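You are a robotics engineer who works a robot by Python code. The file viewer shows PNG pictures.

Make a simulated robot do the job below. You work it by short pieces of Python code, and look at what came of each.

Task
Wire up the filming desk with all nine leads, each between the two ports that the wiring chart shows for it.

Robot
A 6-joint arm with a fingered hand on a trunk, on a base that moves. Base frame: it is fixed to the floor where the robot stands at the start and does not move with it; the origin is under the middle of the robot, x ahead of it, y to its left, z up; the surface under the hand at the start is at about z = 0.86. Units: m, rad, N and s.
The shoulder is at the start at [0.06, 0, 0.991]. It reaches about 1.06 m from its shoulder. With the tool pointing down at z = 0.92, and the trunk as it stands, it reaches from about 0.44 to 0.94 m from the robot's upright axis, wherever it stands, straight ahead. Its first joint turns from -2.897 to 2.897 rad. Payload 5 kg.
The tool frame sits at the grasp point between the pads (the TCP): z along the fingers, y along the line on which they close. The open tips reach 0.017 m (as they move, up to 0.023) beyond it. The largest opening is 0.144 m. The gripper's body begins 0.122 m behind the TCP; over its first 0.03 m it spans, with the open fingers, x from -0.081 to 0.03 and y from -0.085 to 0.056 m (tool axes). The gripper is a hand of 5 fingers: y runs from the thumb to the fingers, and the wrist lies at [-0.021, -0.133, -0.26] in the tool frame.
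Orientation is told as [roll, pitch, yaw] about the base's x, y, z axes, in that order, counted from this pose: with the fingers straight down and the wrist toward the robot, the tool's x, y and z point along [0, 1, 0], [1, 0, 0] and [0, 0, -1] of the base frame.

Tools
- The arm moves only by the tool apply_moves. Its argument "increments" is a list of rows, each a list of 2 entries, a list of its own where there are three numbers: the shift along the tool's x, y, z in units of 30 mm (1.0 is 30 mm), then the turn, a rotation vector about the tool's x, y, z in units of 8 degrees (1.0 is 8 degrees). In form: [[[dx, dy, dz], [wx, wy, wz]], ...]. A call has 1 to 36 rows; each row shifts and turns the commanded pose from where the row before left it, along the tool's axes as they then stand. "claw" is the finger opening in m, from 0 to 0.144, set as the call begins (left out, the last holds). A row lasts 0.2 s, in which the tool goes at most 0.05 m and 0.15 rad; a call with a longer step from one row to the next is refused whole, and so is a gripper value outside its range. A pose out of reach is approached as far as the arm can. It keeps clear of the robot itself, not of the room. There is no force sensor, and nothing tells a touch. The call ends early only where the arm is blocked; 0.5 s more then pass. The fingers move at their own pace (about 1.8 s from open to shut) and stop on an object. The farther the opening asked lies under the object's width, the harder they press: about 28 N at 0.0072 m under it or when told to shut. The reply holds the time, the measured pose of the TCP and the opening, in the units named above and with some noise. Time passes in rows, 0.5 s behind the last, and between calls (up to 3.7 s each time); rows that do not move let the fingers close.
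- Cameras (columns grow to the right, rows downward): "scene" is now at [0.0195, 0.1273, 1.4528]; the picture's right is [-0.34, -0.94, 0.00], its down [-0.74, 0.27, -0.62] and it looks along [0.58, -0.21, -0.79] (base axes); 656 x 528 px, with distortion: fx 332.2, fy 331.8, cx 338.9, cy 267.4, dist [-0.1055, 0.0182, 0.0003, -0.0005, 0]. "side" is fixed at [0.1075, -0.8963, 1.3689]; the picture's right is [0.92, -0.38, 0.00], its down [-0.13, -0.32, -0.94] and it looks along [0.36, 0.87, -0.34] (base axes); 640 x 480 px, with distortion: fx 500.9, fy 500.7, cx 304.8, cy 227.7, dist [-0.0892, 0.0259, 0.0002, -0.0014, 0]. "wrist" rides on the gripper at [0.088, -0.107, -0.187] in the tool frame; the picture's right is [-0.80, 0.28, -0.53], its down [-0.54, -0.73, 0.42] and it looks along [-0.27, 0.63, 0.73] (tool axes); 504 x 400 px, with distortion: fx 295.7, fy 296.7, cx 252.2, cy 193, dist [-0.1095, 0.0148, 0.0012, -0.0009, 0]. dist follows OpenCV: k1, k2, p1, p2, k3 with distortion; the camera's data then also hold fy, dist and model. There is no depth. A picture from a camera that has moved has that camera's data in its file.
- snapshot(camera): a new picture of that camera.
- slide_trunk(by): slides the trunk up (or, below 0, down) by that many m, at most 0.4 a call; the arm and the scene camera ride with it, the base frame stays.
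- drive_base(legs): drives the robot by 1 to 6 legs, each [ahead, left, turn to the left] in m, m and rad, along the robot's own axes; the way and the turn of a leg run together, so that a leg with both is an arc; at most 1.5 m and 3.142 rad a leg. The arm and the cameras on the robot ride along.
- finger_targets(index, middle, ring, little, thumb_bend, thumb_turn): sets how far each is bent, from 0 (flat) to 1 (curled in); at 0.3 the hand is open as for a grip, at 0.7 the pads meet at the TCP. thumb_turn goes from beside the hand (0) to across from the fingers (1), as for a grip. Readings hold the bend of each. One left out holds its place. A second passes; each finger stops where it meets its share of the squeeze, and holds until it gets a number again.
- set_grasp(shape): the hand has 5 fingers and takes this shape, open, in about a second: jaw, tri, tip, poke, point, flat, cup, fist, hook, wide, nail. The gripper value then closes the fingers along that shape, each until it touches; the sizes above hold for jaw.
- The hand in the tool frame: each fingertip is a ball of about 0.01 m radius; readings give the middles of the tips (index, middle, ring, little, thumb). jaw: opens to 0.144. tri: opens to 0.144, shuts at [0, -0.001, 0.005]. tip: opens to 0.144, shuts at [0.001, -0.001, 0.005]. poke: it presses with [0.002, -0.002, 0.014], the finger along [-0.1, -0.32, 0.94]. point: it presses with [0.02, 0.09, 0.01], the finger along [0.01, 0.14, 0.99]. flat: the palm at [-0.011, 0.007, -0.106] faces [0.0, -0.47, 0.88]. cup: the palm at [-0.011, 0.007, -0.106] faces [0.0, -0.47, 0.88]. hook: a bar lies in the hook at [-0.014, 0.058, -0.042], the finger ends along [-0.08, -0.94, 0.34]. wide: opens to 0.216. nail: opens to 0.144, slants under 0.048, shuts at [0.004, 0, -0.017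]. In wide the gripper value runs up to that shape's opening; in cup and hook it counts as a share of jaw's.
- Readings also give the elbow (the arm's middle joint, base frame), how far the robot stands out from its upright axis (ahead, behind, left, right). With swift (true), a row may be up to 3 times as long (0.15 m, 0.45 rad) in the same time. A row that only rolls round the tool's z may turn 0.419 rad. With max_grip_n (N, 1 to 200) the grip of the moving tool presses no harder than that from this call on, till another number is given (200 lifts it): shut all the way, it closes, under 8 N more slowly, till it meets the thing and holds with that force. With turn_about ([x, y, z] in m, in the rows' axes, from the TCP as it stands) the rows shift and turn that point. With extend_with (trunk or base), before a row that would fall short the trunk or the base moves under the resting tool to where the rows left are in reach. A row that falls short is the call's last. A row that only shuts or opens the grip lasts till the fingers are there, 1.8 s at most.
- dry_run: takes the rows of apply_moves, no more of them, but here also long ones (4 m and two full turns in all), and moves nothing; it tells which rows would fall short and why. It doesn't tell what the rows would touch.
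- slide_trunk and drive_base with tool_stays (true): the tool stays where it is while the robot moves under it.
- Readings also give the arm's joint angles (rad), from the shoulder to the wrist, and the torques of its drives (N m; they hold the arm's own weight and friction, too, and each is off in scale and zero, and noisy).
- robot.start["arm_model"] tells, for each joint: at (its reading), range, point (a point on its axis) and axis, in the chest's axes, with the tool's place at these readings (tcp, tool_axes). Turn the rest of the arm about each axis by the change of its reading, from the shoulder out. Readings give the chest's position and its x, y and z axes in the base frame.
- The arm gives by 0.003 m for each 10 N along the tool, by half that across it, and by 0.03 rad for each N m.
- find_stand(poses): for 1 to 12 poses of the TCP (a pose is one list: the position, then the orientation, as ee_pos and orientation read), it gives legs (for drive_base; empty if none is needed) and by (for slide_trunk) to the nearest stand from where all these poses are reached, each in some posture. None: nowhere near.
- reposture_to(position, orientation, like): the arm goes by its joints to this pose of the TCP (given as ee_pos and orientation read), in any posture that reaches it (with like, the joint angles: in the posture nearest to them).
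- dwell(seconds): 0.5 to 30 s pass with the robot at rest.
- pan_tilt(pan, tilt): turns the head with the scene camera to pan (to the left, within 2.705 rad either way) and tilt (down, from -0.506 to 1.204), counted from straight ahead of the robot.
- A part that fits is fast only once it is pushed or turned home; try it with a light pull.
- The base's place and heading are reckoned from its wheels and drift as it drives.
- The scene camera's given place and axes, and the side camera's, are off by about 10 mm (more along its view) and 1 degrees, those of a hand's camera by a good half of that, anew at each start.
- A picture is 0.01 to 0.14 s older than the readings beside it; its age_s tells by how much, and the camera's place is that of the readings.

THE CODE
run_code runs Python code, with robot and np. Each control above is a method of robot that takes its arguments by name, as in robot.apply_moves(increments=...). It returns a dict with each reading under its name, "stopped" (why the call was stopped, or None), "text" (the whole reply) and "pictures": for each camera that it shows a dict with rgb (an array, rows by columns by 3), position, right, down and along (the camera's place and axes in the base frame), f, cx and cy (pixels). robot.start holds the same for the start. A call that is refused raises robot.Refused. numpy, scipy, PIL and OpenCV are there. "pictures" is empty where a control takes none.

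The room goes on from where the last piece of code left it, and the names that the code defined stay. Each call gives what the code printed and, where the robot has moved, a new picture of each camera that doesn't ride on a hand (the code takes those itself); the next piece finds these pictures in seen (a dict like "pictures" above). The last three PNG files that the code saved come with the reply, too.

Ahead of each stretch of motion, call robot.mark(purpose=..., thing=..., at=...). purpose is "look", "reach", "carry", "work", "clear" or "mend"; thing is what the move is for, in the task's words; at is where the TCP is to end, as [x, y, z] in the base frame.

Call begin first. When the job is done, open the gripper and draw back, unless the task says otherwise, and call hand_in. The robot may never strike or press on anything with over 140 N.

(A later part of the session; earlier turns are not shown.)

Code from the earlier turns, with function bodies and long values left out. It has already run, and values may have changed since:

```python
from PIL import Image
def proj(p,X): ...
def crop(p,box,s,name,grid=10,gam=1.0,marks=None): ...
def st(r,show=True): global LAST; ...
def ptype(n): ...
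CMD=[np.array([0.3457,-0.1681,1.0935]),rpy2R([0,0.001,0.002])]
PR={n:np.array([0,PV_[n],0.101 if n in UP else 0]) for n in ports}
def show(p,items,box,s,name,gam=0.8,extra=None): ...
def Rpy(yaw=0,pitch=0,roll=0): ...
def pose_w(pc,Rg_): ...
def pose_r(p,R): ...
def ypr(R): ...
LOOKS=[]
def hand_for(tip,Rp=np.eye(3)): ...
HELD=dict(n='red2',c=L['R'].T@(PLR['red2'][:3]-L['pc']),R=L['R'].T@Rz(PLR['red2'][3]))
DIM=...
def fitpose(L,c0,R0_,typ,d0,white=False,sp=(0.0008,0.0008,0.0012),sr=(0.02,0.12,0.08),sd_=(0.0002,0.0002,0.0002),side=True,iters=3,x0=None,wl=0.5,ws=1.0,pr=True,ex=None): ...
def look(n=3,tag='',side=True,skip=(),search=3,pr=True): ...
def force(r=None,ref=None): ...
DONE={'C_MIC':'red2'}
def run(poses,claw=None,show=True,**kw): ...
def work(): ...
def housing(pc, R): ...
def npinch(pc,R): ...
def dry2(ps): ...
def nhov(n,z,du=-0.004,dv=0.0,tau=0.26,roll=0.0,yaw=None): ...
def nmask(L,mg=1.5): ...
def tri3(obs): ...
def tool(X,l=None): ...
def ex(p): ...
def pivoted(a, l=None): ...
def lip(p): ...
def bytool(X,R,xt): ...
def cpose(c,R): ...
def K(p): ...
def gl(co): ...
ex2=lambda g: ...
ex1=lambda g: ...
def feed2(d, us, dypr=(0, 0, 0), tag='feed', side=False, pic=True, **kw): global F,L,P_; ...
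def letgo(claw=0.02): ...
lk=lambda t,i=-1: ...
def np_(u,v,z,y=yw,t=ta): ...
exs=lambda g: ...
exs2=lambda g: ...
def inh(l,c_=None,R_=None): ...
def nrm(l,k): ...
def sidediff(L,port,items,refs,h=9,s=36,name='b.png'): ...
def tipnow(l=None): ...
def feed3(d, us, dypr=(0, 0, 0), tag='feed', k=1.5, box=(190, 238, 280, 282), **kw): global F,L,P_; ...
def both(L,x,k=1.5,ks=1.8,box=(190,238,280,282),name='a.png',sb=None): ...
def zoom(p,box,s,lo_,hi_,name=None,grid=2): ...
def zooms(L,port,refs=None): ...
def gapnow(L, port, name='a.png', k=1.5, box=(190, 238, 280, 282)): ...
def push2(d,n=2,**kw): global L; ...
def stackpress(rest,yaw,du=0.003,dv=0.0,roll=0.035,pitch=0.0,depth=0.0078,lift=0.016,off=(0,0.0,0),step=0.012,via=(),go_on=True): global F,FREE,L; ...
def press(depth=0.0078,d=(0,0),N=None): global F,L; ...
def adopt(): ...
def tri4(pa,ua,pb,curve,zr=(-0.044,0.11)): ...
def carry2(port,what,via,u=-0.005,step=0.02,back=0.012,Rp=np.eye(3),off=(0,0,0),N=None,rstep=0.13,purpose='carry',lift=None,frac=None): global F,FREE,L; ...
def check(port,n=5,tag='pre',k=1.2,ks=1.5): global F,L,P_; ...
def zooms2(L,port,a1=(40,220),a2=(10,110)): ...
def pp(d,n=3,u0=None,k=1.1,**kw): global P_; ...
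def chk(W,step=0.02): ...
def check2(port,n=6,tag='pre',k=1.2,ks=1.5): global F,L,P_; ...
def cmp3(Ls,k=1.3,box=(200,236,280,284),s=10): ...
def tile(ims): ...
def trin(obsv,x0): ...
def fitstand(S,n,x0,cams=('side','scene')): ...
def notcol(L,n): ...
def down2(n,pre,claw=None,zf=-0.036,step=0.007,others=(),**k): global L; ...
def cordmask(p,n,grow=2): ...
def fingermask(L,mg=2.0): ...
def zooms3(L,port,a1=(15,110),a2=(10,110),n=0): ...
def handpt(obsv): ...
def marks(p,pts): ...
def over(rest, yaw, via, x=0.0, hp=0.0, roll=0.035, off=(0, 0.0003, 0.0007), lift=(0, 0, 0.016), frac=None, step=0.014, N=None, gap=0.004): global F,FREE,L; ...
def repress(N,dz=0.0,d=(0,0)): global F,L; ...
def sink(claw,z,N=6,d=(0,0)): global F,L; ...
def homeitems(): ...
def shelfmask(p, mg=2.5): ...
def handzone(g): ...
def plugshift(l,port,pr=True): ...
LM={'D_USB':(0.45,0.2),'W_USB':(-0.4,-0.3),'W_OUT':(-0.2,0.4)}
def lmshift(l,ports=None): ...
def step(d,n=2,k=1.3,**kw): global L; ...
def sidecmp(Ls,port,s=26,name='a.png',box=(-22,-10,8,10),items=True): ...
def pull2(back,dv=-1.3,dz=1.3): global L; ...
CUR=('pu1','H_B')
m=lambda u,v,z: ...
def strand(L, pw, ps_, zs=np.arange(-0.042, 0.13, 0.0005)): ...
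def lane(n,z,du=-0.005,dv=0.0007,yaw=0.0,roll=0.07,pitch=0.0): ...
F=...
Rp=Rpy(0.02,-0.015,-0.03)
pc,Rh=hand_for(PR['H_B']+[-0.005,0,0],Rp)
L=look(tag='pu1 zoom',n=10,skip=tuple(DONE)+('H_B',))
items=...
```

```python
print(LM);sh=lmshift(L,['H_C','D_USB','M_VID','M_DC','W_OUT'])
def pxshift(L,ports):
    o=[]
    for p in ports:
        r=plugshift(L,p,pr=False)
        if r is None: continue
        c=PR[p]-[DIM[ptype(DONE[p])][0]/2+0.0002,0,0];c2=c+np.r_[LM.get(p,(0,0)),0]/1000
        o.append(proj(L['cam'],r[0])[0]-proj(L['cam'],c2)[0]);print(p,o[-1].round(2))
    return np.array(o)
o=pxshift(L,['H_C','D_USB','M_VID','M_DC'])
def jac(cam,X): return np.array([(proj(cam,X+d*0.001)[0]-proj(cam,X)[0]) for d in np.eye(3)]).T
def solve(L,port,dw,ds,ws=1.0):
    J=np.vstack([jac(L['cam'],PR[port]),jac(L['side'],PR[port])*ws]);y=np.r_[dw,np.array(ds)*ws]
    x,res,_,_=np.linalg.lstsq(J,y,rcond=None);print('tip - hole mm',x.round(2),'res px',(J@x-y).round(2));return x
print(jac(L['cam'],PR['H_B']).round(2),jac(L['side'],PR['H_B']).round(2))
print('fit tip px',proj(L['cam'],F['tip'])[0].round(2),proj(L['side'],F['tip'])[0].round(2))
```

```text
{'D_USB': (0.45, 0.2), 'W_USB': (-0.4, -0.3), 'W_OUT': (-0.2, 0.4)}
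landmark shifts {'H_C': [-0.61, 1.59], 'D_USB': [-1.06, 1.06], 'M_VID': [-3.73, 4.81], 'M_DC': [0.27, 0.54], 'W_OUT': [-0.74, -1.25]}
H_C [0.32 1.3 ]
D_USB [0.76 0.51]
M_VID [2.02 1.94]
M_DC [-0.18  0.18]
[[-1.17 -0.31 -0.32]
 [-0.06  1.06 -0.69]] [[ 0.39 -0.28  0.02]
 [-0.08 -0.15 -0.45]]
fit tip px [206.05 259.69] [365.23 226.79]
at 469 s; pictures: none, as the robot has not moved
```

```python
L0=L
feed3((1.9,-1.3),(1.0,2.2,3.3),tag='feed')
L=look(tag='pu1 zoom',n=12,skip=tuple(DONE)+('H_B',))
o=pxshift(L,['H_C','D_USB','M_VID','M_DC'])
zooms2(L,'H_B',(15,110),(10,160))
```

```text
look pu1 feed 0 ports; pinch [-31.5  15.5  98.2] ypr [-0.118 -0.025  0.015] | vs cmd [ 0.2  1.3 -0.9] [ 0.003 -0.003  0.002] tipdist 28.3
[] force [ 0.3 -0.2 -0. ] cmd [-31.7  14.2  99.1]
tip [-1.5  3.3 -1.7] [ 0.023 -0.018 -0.028]
look pu1 zoom 0 ports; pinch [-31.5  15.5  98.2] ypr [-0.118 -0.025  0.015] | vs cmd [ 0.2  1.3 -0.9] [ 0.003 -0.003  0.002] tipdist 28.3
H_C [-0.13  2.14]
D_USB [0.34 1.35]
M_VID [2.03 2.46]
M_DC [0.14 0.53]
port at [203.91 256.02] [367.43 226.8 ]
at 470 s; pictures: scene, side, a.png, b.png
```

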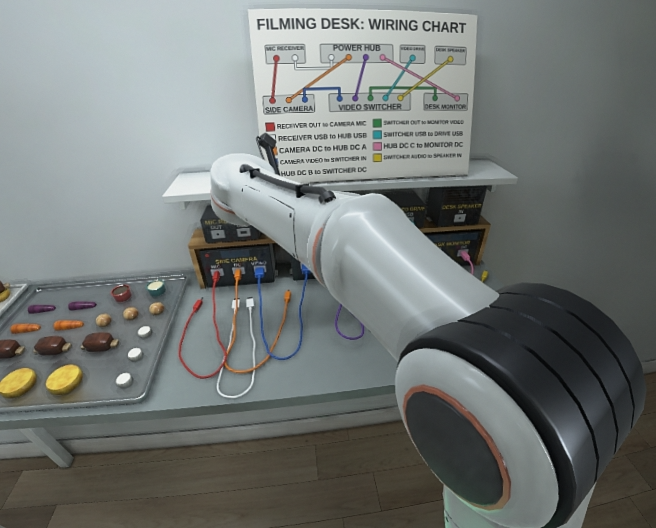

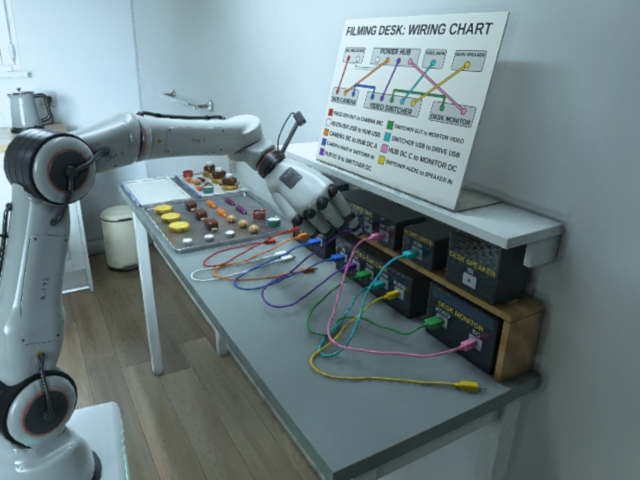

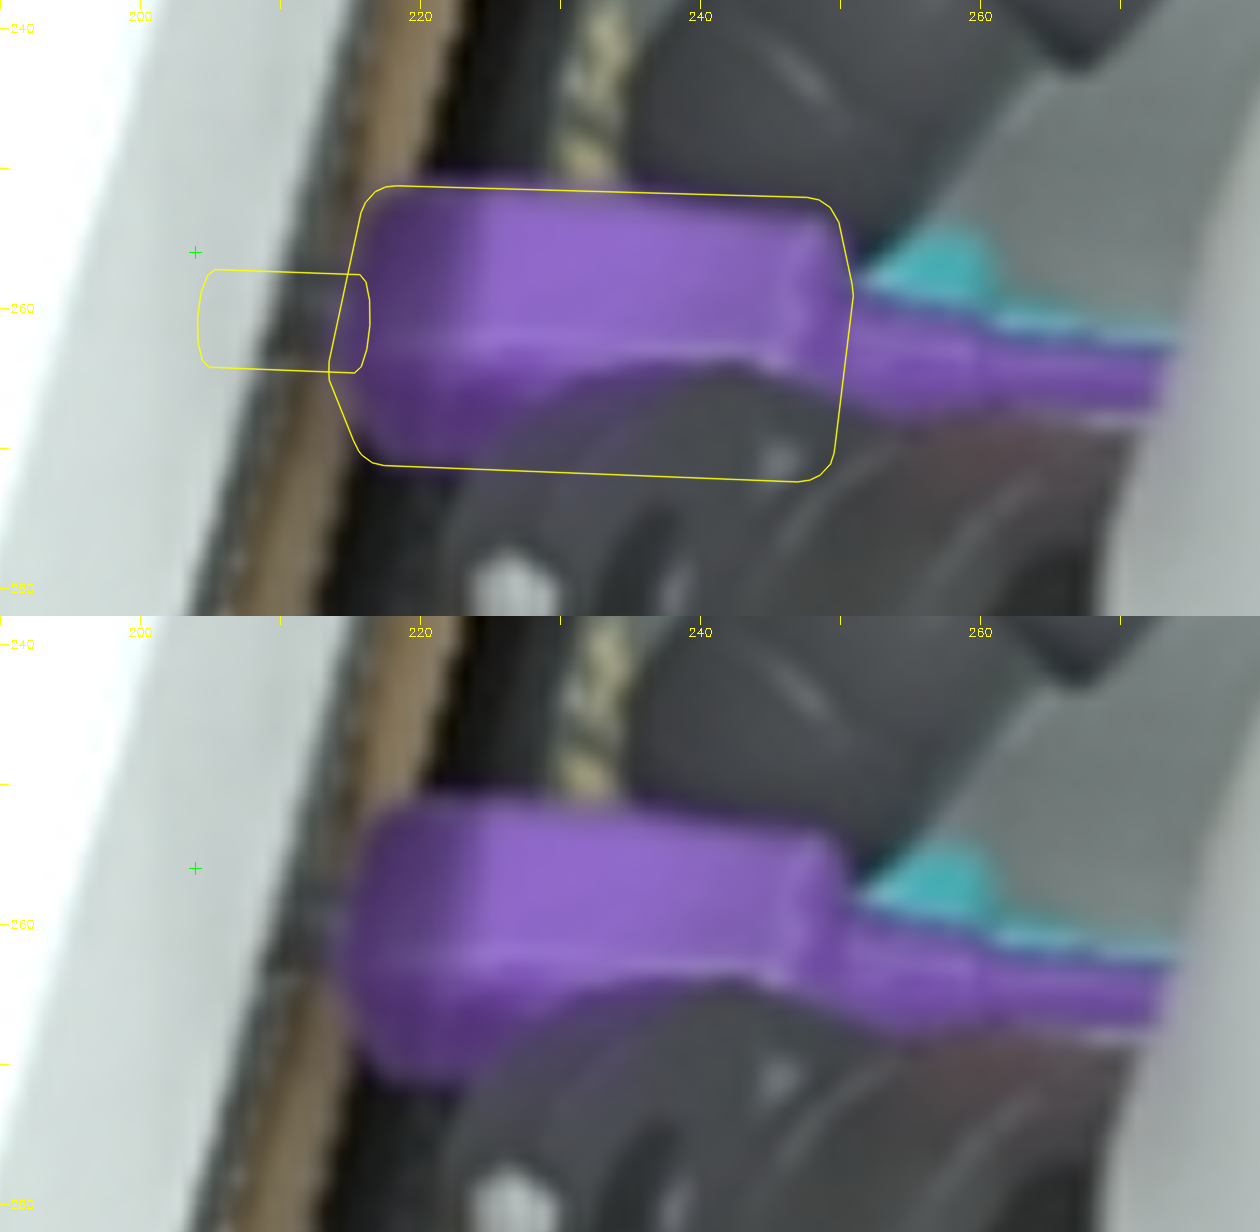

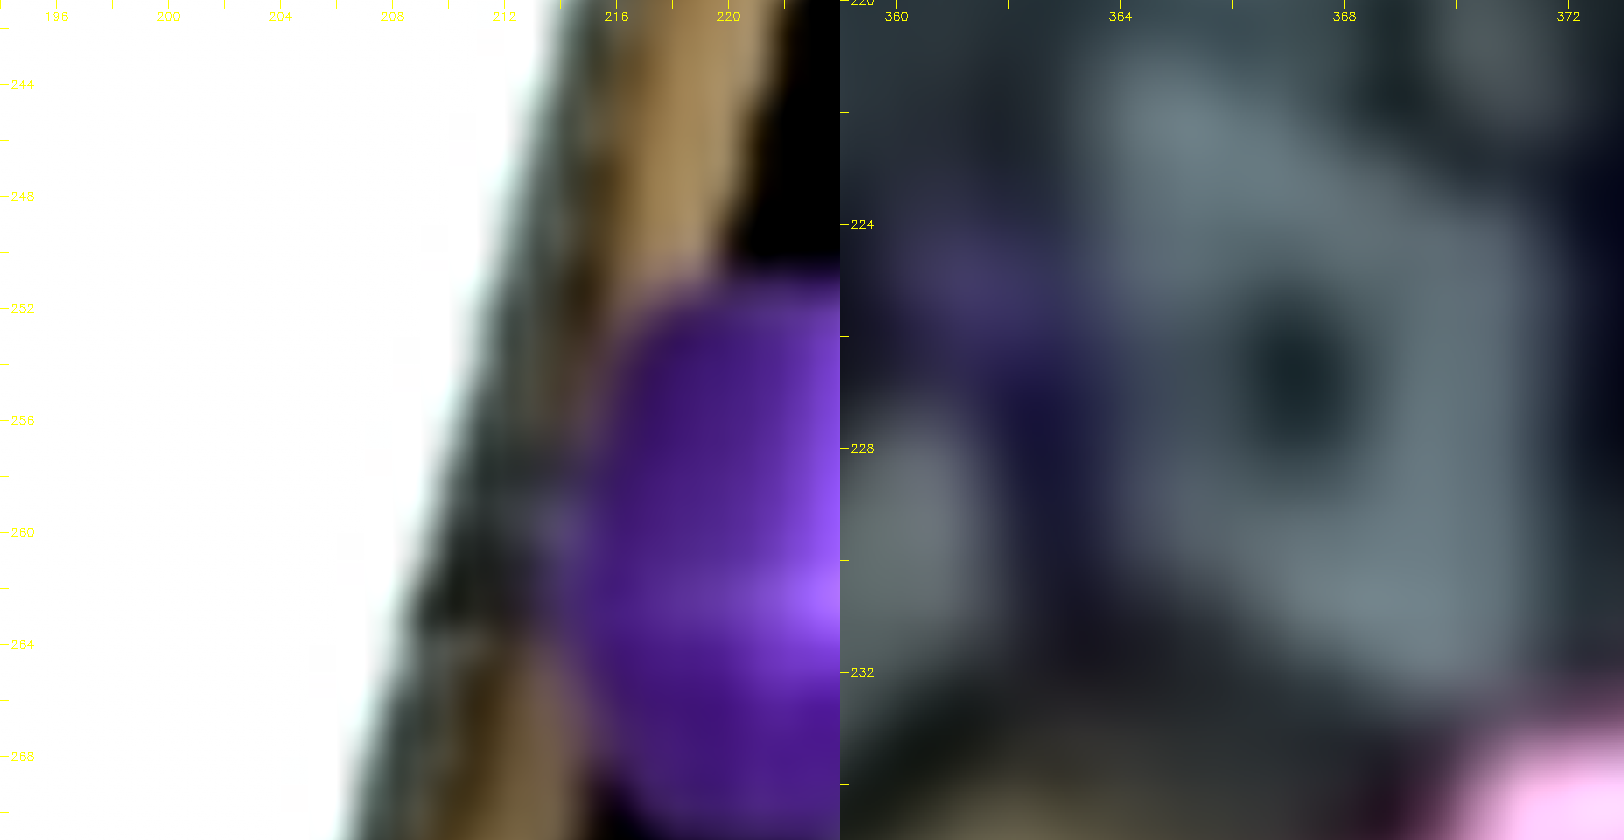

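```python
refs=[l for l in LOOKS if l['tag'] in('pu1 sunk','pu1 turned','pu1 on or2','pu1 over or2','pu1 shut','pu1 open','pu1 hover') and 'side' in l][-9:]
Lz=look(tag='pu1 zoom',n=24,skip=tuple(DONE)+('H_B',),pr=False)
def ratio(L,port,refs,box=(-7,-6,5,6),s=70,lo_=0.45,hi_=1.15):
    ref=np.mean([l['side']['rgb'] for l in refs],0);c0=proj(L['side'],PR[port])[0].round();y0,x0=int(c0[1]),int(c0[0]);cur=L['side']['rgb']
    k=np.median(cur[y0-1:y0+4,x0+2:x0+4].mean(2)/ref[y0-1:y0+4,x0+2:x0+4].mean(2));q=cur.mean(2)/(ref.mean(2)*k)
    p=dict(L['side']);p['rgb']=np.repeat(np.clip((q-lo_)/(hi_-lo_),0,1)[...,None],3,2)*255;b=np.tile(c0,2)+box
    p2=dict(p);p2['rgb']=np.clip((ref-20)*255/150,0,255)
    return crop(p,b,s,None,grid=1),crop(p2,b,s,None,grid=1),q[y0-4:y0+5,x0-5:x0+3].round(2),ref.mean(2)[y0-3:y0+4,x0-3:x0+4].round(0),(x0,y0)
a,b_,q,rf,o0=ratio(Lz,'H_B',refs);a0=ratio(L0,'H_B',refs)[0];print(o0);print(q);print(rf)
Image.fromarray(np.hstack([a,b_])).save('b.png');Image.fromarray(a0).save('a.png')
```

```text
(367, 227)
[[1.37 1.14 1.   0.99 1.   1.01 0.99 0.91]
 [1.65 1.13 0.94 0.93 0.92 0.93 0.94 0.9 ]
 [2.03 1.22 0.9  0.88 0.86 0.85 0.89 0.88]
 [1.88 1.1  0.75 0.73 0.76 0.81 0.87 0.9 ]
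 [1.38 0.84 0.64 0.69 0.74 0.87 0.93 0.95]
 [1.34 0.75 0.66 0.74 0.77 0.89 0.99 1.01]
 [1.52 0.82 0.77 0.84 0.85 0.93 0.98 1.03]
 [1.62 1.   0.97 0.94 0.94 1.01 1.04 1.06]
 [1.6  1.08 1.13 1.09 1.08 1.13 1.11 1.08]]
[[100. 116. 117. 116. 117. 115. 103.]
 [103. 117. 109.  99. 109. 117. 115.]
 [105. 116.  97.  64.  83. 111. 113.]
 [106. 116.  97.  55.  69. 108. 112.]
 [105. 117. 106.  75.  81. 109. 113.]
 [ 94. 112. 113. 104. 105. 113. 112.]
 [ 64.  87. 104. 111. 114. 115. 113.]]
at 470 s; pictures: b.png, a.png
```

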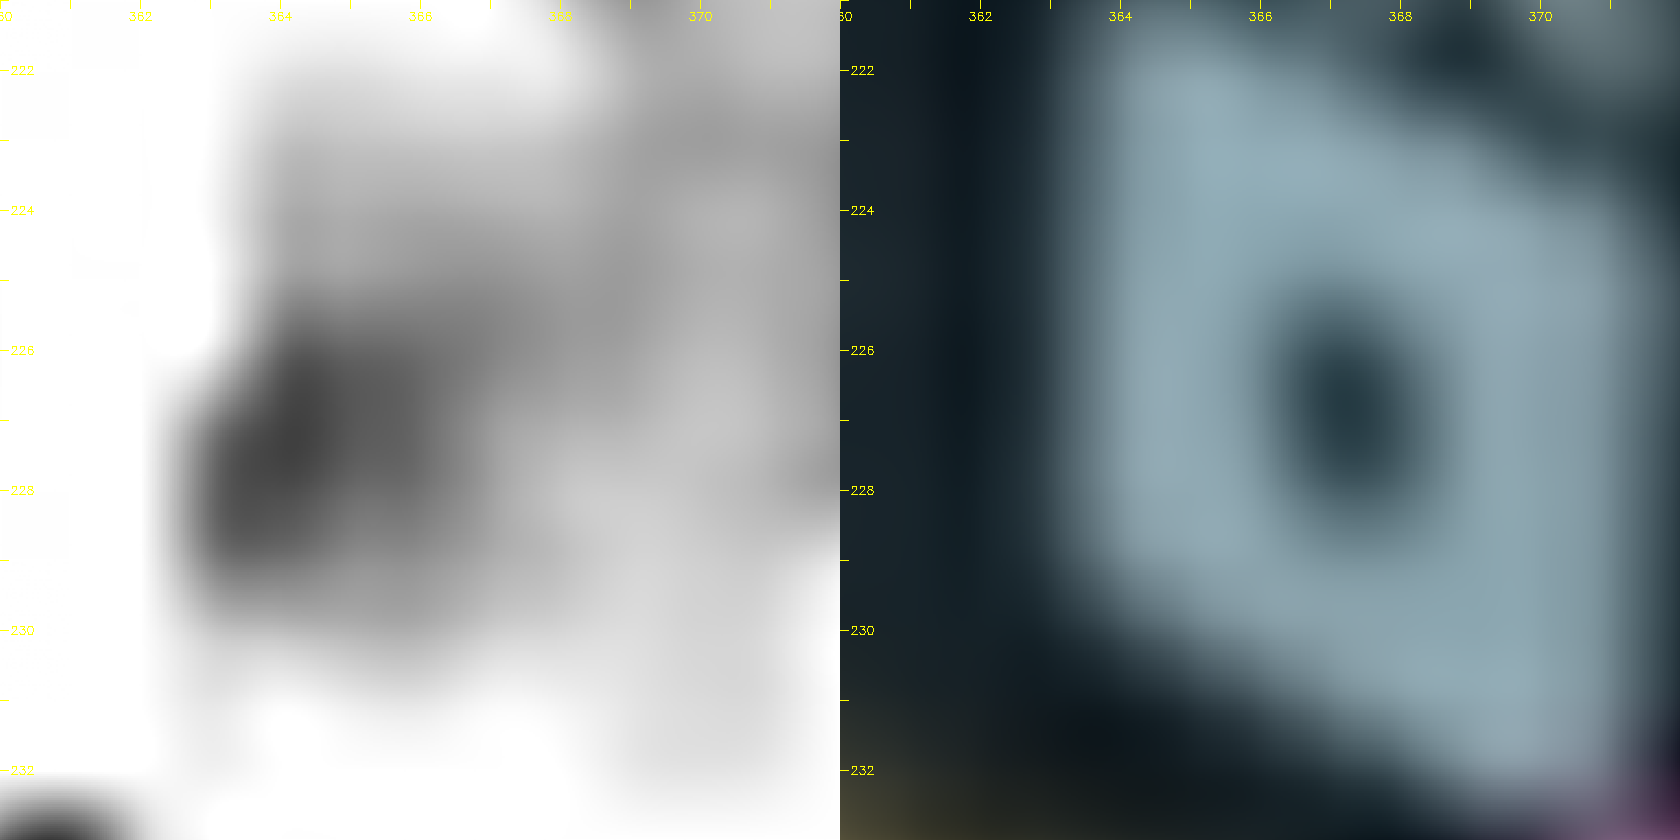

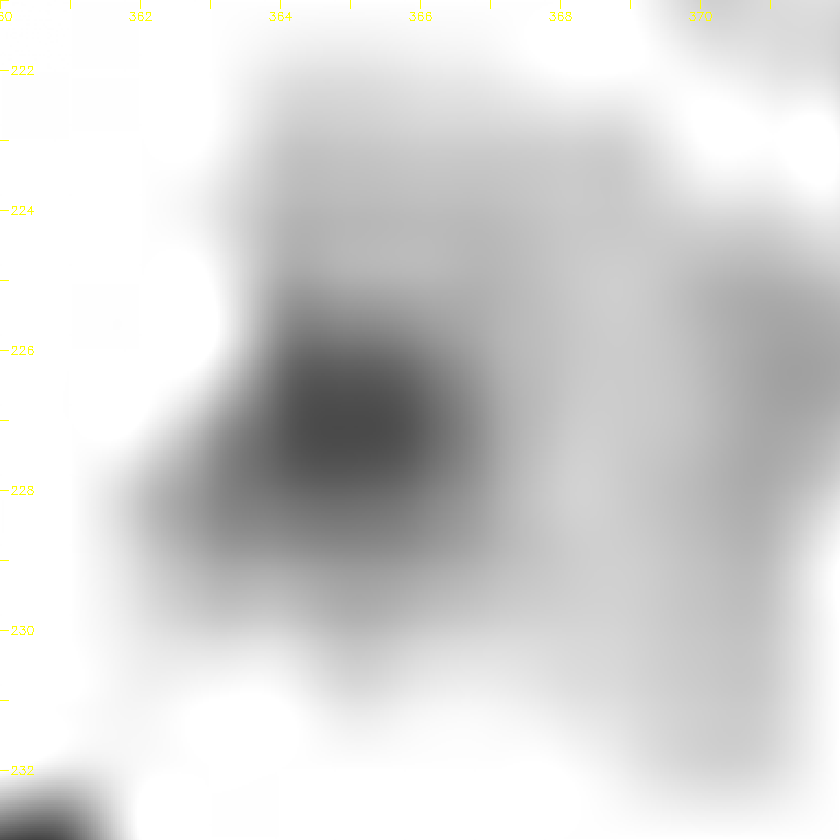

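```python
feed3((-0.8,0.3),(0.0,0.0),tag='feed')
L=look(tag='pu1 zoom',n=20,skip=tuple(DONE)+('H_B',))
o=pxshift(L,['H_C','D_USB','M_DC'])
x=inh(L);F=fitpose(L,x[0],x[1],x[2],HELD['d'],sp=(0.001,0.0004,0.001),sr=(0.025,0.05,0.05),sd_=(0.0001,)*3,side=False,wl=0.3,iters=4)
print('tip px',proj(L['cam'],F['tip'])[0].round(2),'centre px',proj(L['cam'],F['c'])[0].round(2),'hole px',proj(L['cam'],PR['H_B'])[0].round(2))
a,b_,q,rf,o0=ratio(L,'H_B',refs);print(q)
Image.fromarray(np.hstack([a,zoom(L['cam'],(196,244,226,274),28,15,130)])).save('b.png')
xs=[(PR['H_C']-[DIM['dc'][0]/2+0.0002,0,0],np.eye(3),'dc')]
Image.fromarray(np.vstack([show(nrm(L,1.2),xs,(205,195,265,228),16,None,0.8),show(nrm(L,1.2),[(F['c'],F['R'],'dc')],(200,245,260,278),16,None,0.8)])).save('a.png')
```

```text
look pu1 feed 0 ports; pinch [-31.6  15.6  98.3] ypr [-0.118 -0.025  0.015] | vs cmd [ 0.1  2.1 -1.1] [ 0.003 -0.003  0.002] tipdist 28.3
[] force [-0.7  0.2  0.6] cmd [-31.7  13.4  99.4]
tip [-1.6  3.3 -1.5] [ 0.023 -0.018 -0.028]
look pu1 zoom 0 ports; pinch [-31.6  15.6  98.3] ypr [-0.118 -0.025  0.015] | vs cmd [ 0.1  2.1 -1.1] [ 0.003 -0.003  0.002] tipdist 28.3
H_C [-0.05  2.21]
D_USB [0.4  1.35]
M_DC [0.23 0.56]
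fit c [-24.7  15.7  99.1] ypr [ 0.011  0.025 -0.027] TIP [-2.3 15.9 98.6] d [-0.5 -0.1  0.1] [-0.011  0.044  0.001] [-0.  0.  0.] cost 42.2 sd [0.33 0.34 0.58 0.02 0.03 0.05]
tip px [206.47 260.94] centre px [233.34 261.53] hole px [203.85 256.06]
[[1.37 1.12 0.97 0.97 0.97 0.99 0.98 0.9 ]
 [1.61 1.11 0.92 0.91 0.9  0.93 0.94 0.9 ]
 [1.94 1.18 0.88 0.87 0.88 0.88 0.88 0.87]
 [1.74 1.03 0.72 0.73 0.78 0.84 0.86 0.89]
 [1.33 0.82 0.63 0.68 0.75 0.86 0.93 0.98]
 [1.3  0.74 0.65 0.73 0.76 0.87 0.99 1.02]
 [1.48 0.81 0.75 0.8  0.82 0.91 1.   1.04]
 [1.6  1.02 0.97 0.93 0.93 1.01 1.05 1.05]
 [1.6  1.16 1.16 1.09 1.08 1.11 1.1  1.06]]
at 471 s; pictures: scene, side, b.png, a.png
```

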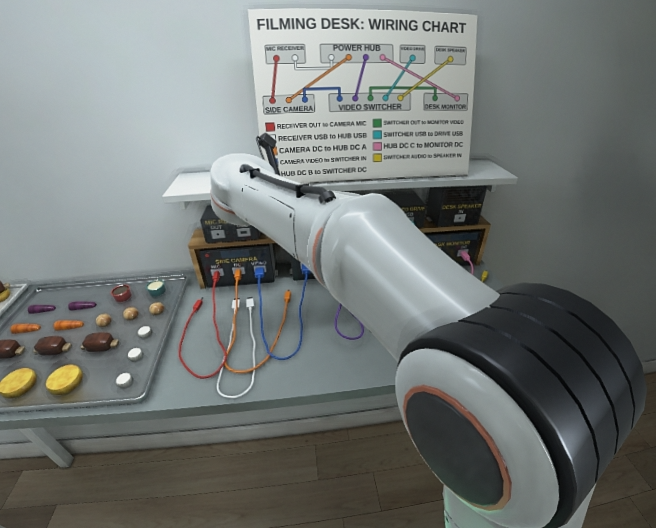

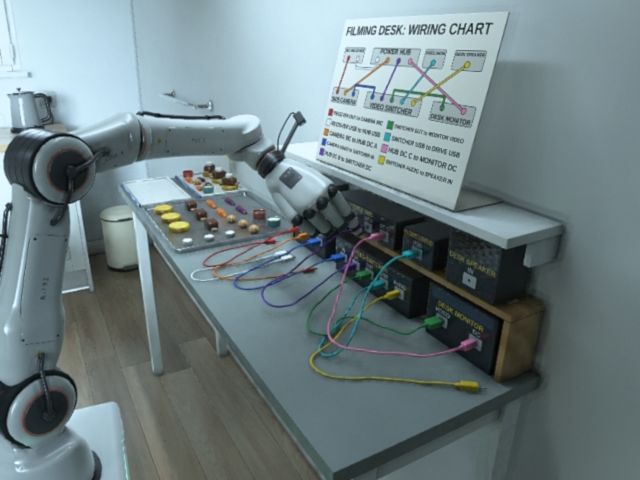

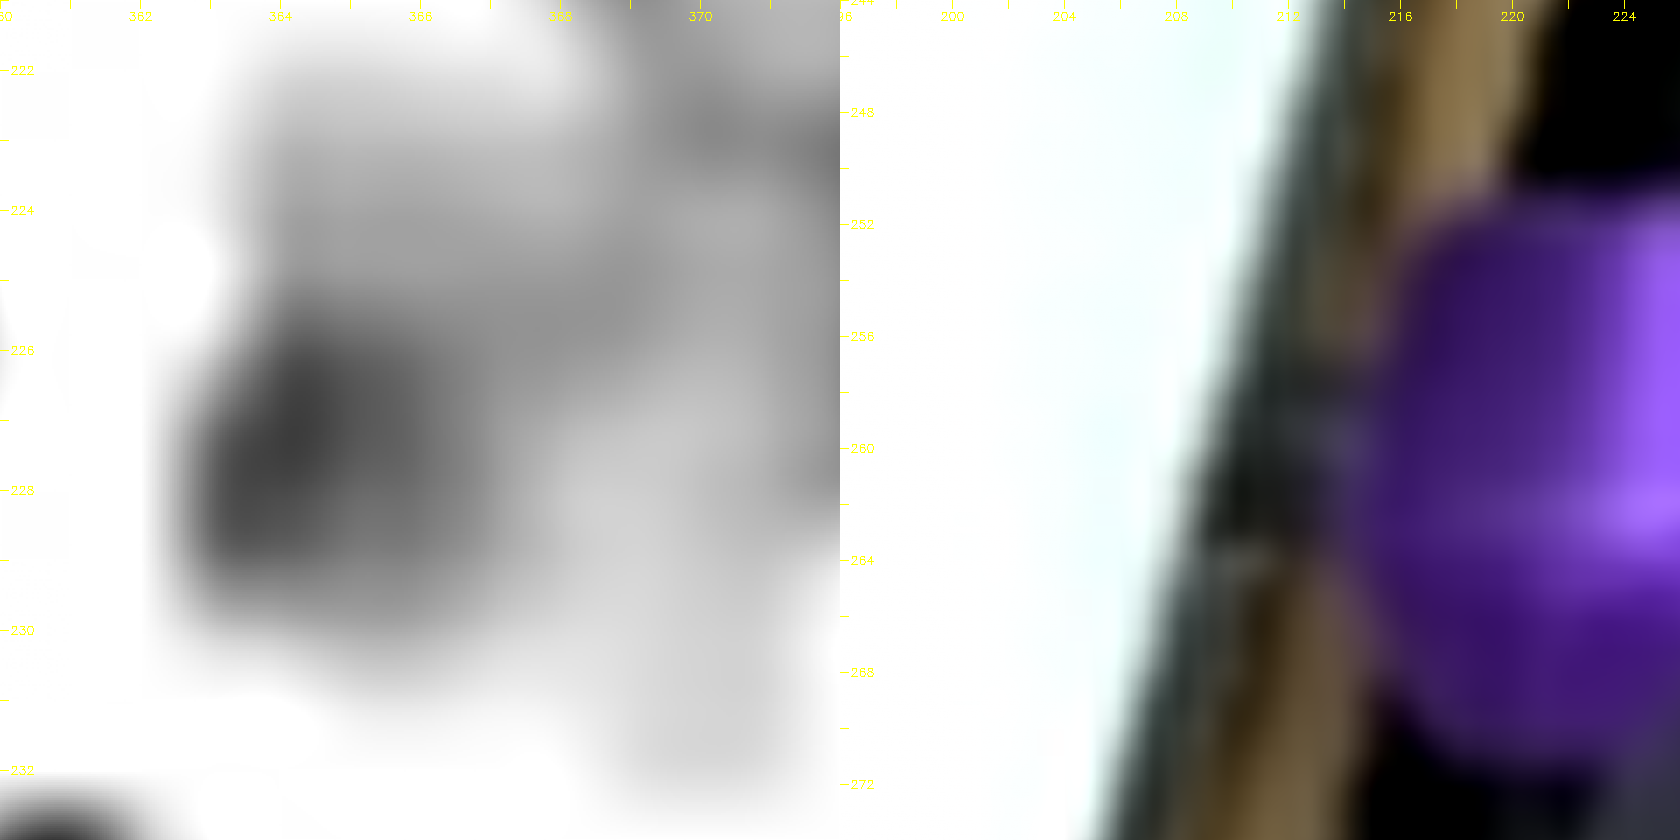

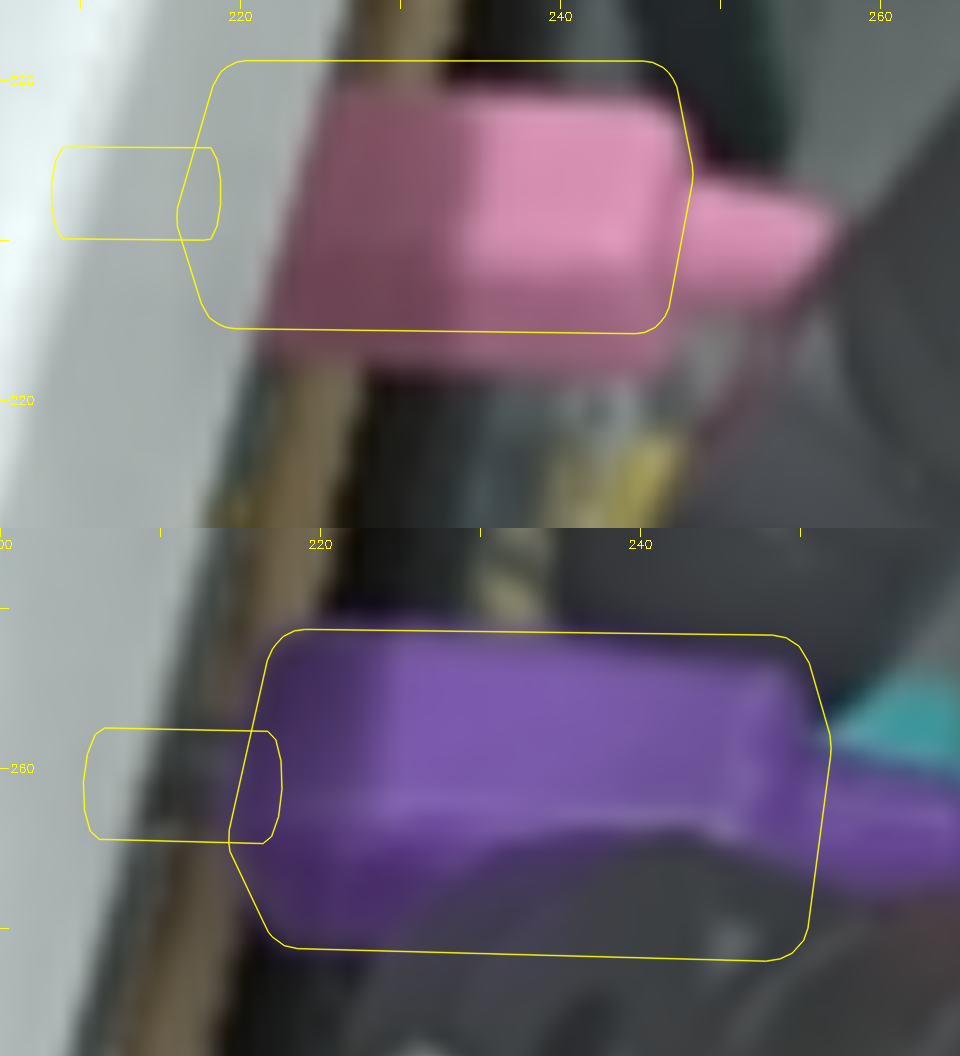

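```python
def chkhole(port,lm_,refs,n=16,tippx=None):
    global L
    L=look(tag=CUR[0]+' zoom',n=n,skip=tuple(DONE)+(port,))
    o=pxshift(L,lm_);h=proj(L['cam'],PR[port])[0];print('hole px',h.round(2),'corrected',(h+o[0]).round(2))
    a,b_,q,rf,o0=ratio(L,port,refs);print(q)
    Image.fromarray(np.hstack([a,zoom(L['cam'],(196,244,226,274),28,15,130)])).save('b.png')
cp,cR=pose_r(*CMD)
run([pose_w(cp+np.array(d)/1000,cR) for d in[(0.3,-0.7,0.3),(0.6,-0.7,0.3)]],show=False);print(force())
chkhole('H_B',['H_C','D_USB','M_DC'],refs)
```

```text
[-0.3  0.2  0.6]
look pu1 zoom 0 ports; pinch [-31.6  13.  100. ] ypr [-0.115 -0.025  0.015] | vs cmd [-0.5  0.3  0.3] [ 0.005 -0.003  0.002] tipdist 28.3
H_C [-0.02  0.59]
D_USB [ 0.11 -0.02]
M_DC [-0.05 -0.25]
hole px [203.65 259.84] corrected [203.63 260.44]
[[1.43 1.16 0.99 0.98 0.99 1.01 1.04 1.01]
 [1.76 1.2  0.95 0.93 0.92 0.93 0.96 0.96]
 [2.   1.34 0.92 0.88 0.88 0.86 0.9  0.93]
 [1.6  0.95 0.64 0.66 0.71 0.8  0.86 0.89]
 [1.52 0.73 0.53 0.65 0.74 0.88 0.88 0.91]
 [1.77 0.69 0.58 0.78 0.82 0.89 0.96 1.  ]
 [2.12 0.83 0.66 0.86 0.89 0.93 0.98 1.05]
 [2.22 1.15 0.85 0.96 0.97 1.04 1.06 1.09]
 [1.83 1.13 1.08 1.14 1.11 1.14 1.14 1.11]]
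at 472 s; pictures: scene, side, b.png
```

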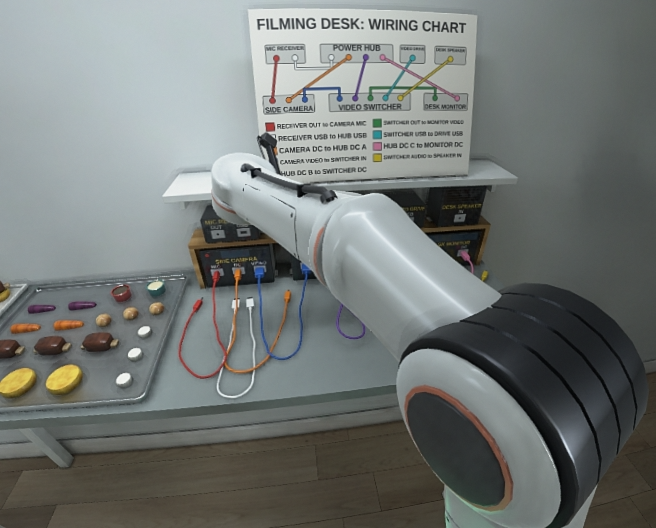

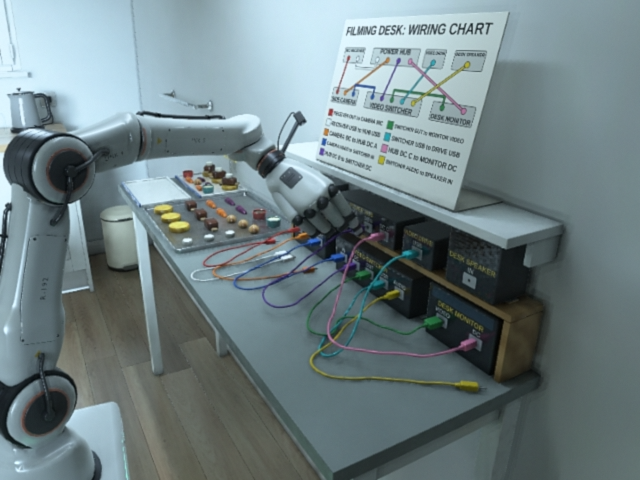

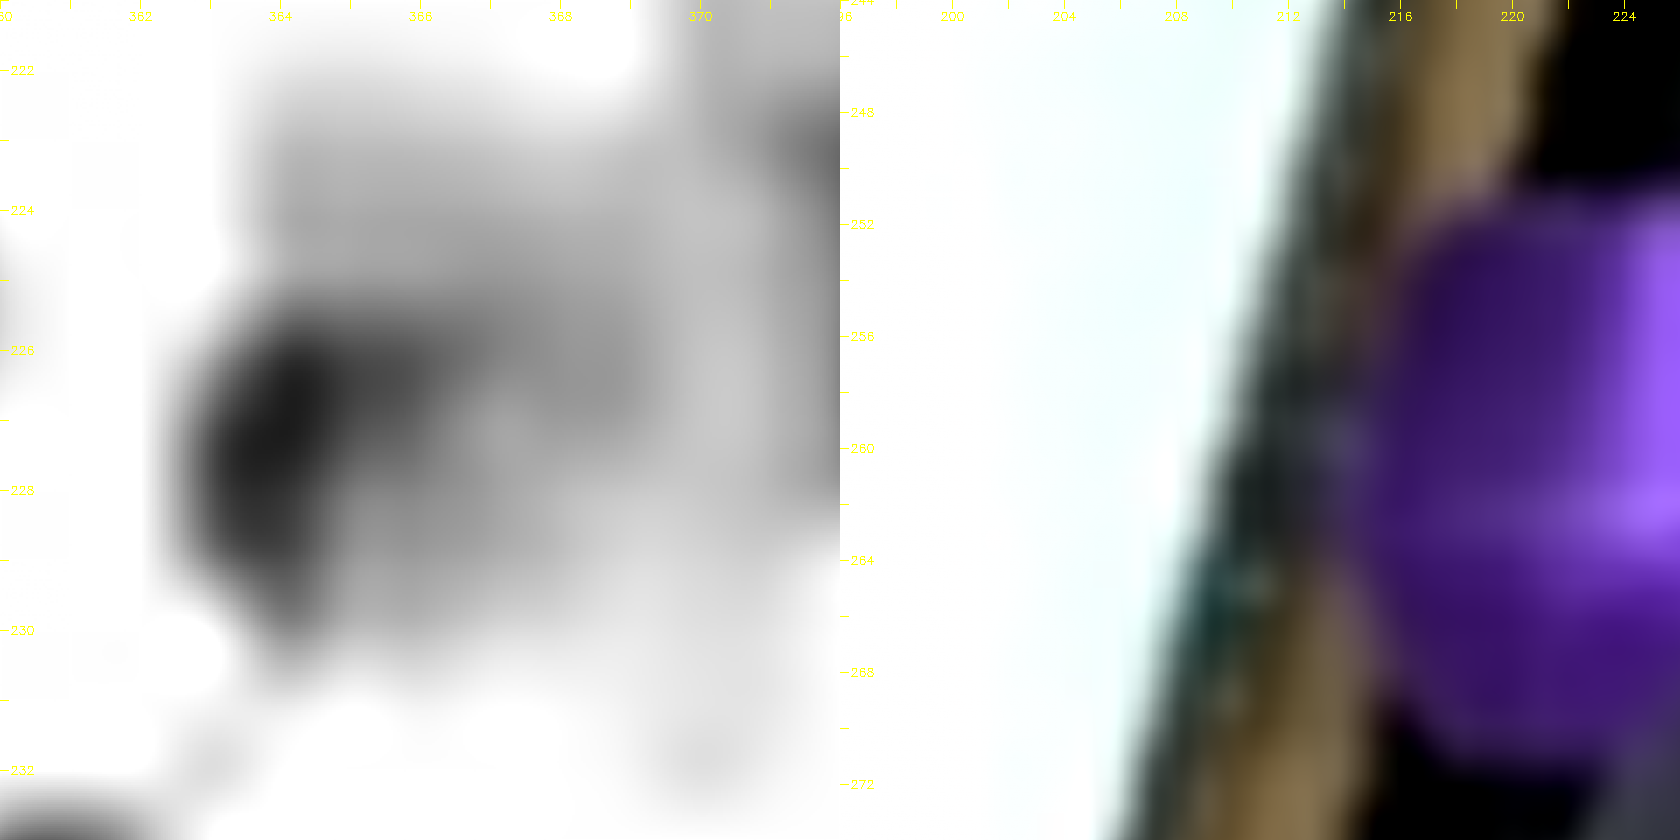

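```python
LM['H_C']=(0.0,0.0)
def step2(d,n=2,lm_=('H_C','D_USB'),**kw):
    global L
    cp,cR=pose_r(*CMD);d=np.array(d,float)/1000
    run([pose_w(cp+d*[(i+1)/n,1,1],cR) for i in range(n)],show=False,**kw)
    L=look(tag=CUR[0]+' push',n=8,skip=tuple(DONE)+(CUR[1],));print('force',force(),'cmd',(L['cmd'][0]*1000).round(1),LAST['fingertips'][0],LAST['fingertips'][4])
    sh=np.mean(pxshift(L,lm_),0) if lm_ else np.zeros(2)
    b=proj(L['side'],PR[CUR[1]])[0].round();n_=CUR[0];typ=ptype(n_);x=(PR[CUR[1]]-[DIM[typ][0]/2+0.0002,0,0],np.eye(3),typ)
    p=nrm(L,1.3);p2=dict(p);p2['cx']=p['cx']+sh[0];p2['cy']=p['cy']+sh[1]
    o1=np.vstack([show(p2,[x],(200,240,280,282),10,None,0.8),show(p,[inh(L)],(200,240,280,282),10,None,0.8)]);o2=zoom(L['side'],(b[0]-21,b[1]-14,b[0]+7,b[1]+14),30,10,130)
    Image.fromarray(np.hstack([o1[:840],o2[:840]])).save('b.png')
print(L['cam'].keys())
work();step2((4,0.3,-0.3),n=3)
```

```text
dict_keys(['position', 'right', 'down', 'along', 'f', 'cx', 'cy', 'fy', 'dist', 'model', 'age_s', 'rgb'])
look pu1 push 0 ports; pinch [-29.7  13.1 100.3] ypr [-0.118 -0.023  0.014] | vs cmd [-2.7  0.1  0.9] [ 0.003 -0.001  0.002] tipdist 28.5
force [2.4 0.6 0.5] cmd [-27.1  13.   99.4] [0.0014, 0.0126, 0.0051] [-0.0002, -0.0158, 0.0031]
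H_C [0.42 1.13]
D_USB [1.16 0.18]
at 473 s; pictures: scene, side, b.png
```

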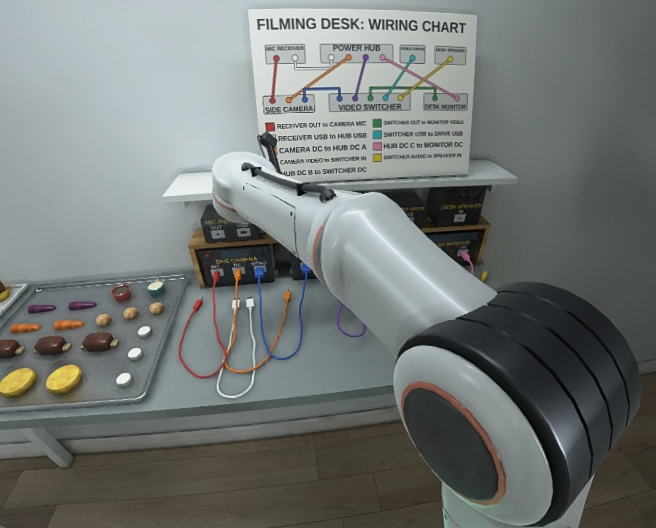

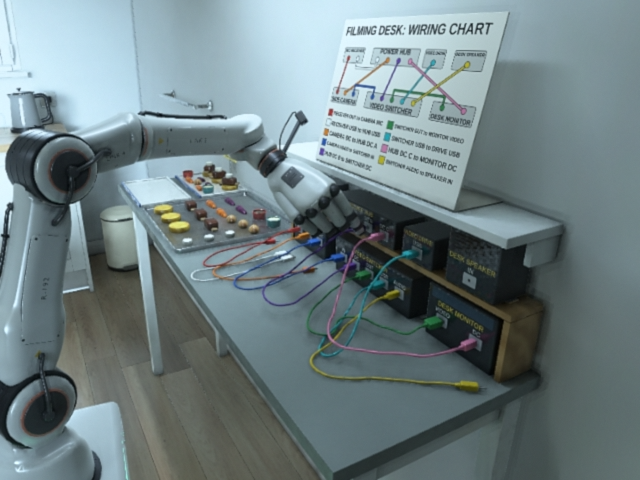

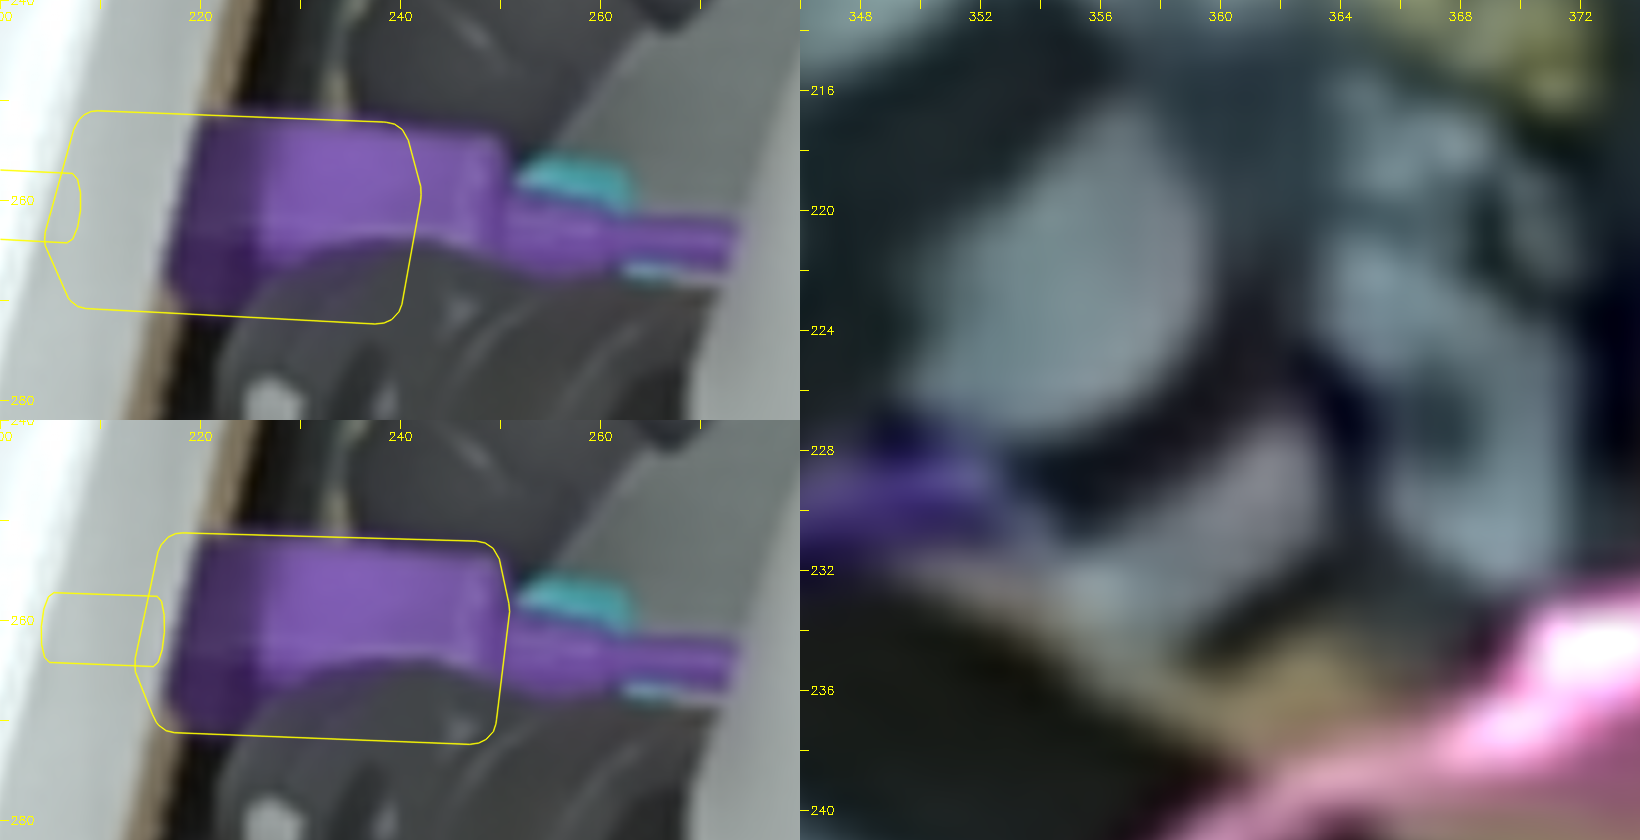

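```python
Lp=[L];step2((5,0.5,-0.4),n=3);Lp.append(L)
```

```text
look pu1 push 0 ports; pinch [-26.1  13.3  99.2] ypr [-0.12  -0.023  0.015] | vs cmd [-4.1 -0.2  0.2] [ 0.001 -0.002  0.002] tipdist 26.9
force [7.2 1.1 0.2] cmd [-22.1  13.5  99. ] [0.0001, 0.0126, 0.0052] [0.0009, -0.0142, 0.0033]
H_C [-0.78  1.49]
D_USB [0.4  0.77]
at 474 s; pictures: scene, side, b.png
```

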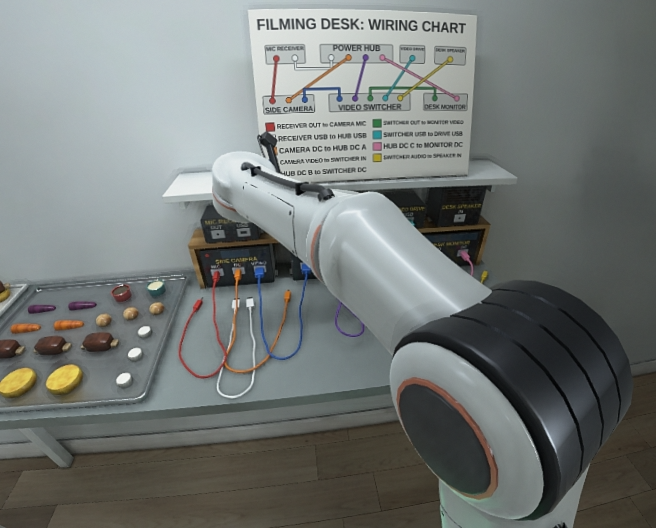

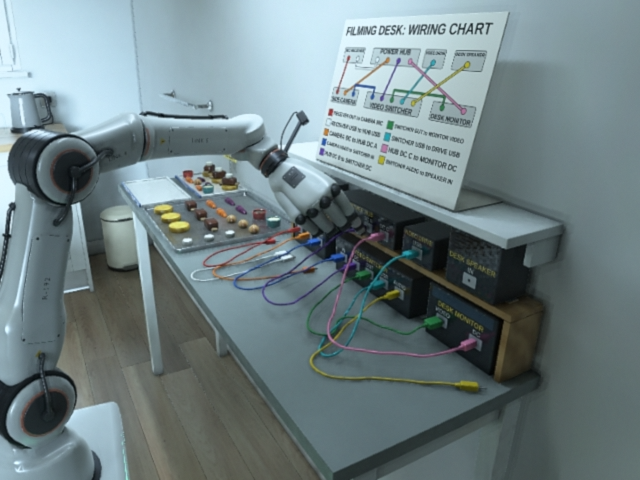

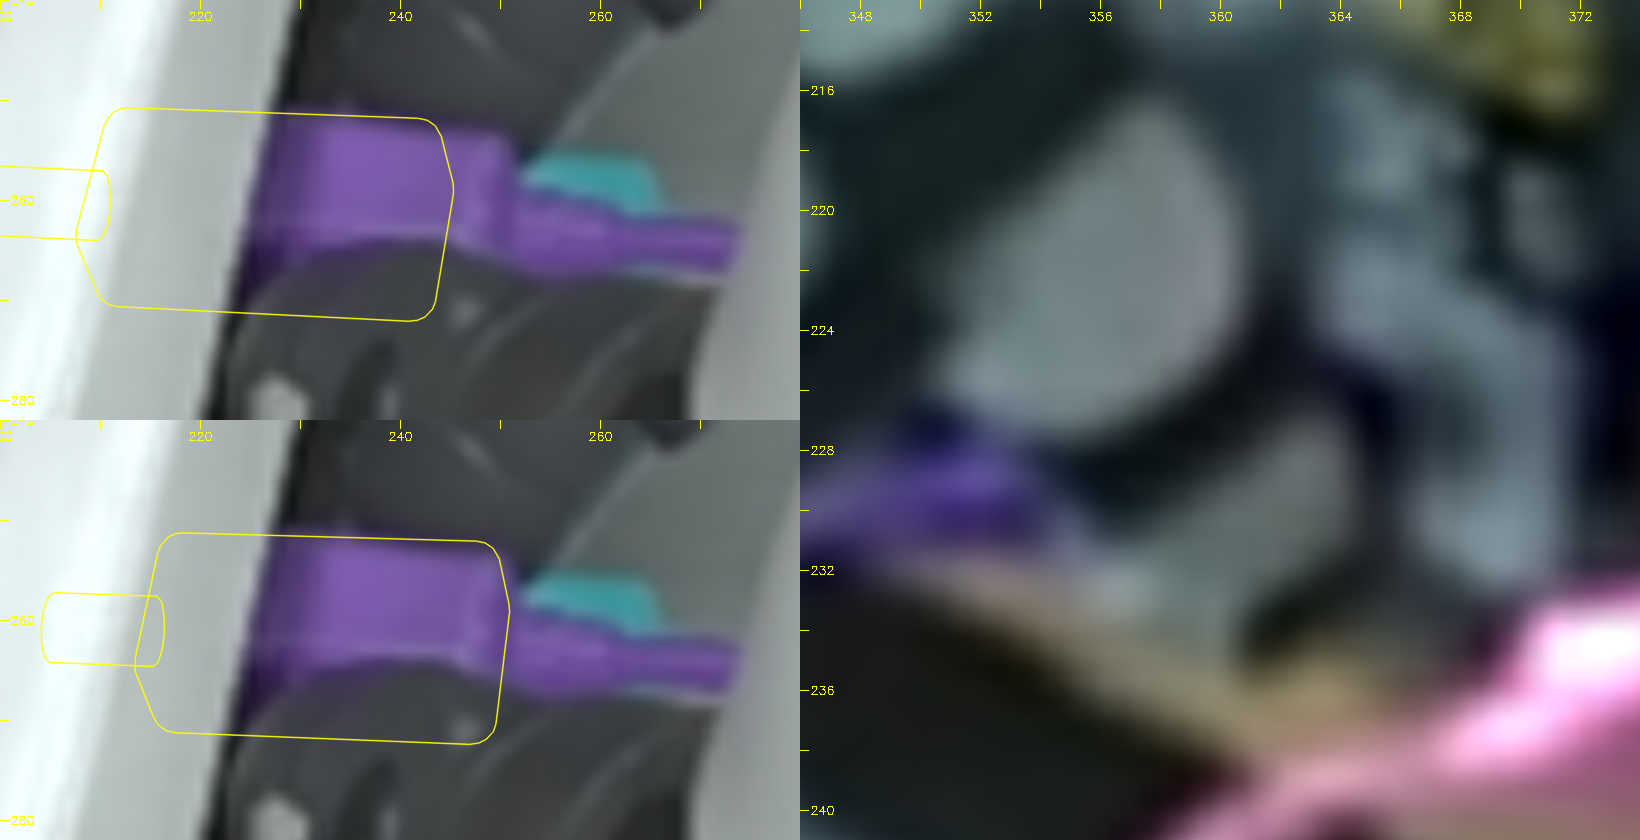

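```python
step2((7,0.7,-0.5),n=4,lm_=('D_USB','M_DC'));Lp.append(L)
```

```text
look pu1 push 0 ports; pinch [-20.   14.1  99.3] ypr [-0.12  -0.022  0.015] | vs cmd [-5.  -0.1  0.7] [ 0.001 -0.     0.003] tipdist 25.9
force [ 9.1  0.6 -0.2] cmd [-15.1  14.2  98.5] [0.0001, 0.0126, 0.0052] [-0.0028, -0.013, 0.0023]
D_USB [0.91 0.91]
M_DC [0.76 0.18]
at 475 s; pictures: scene, side, b.png
```

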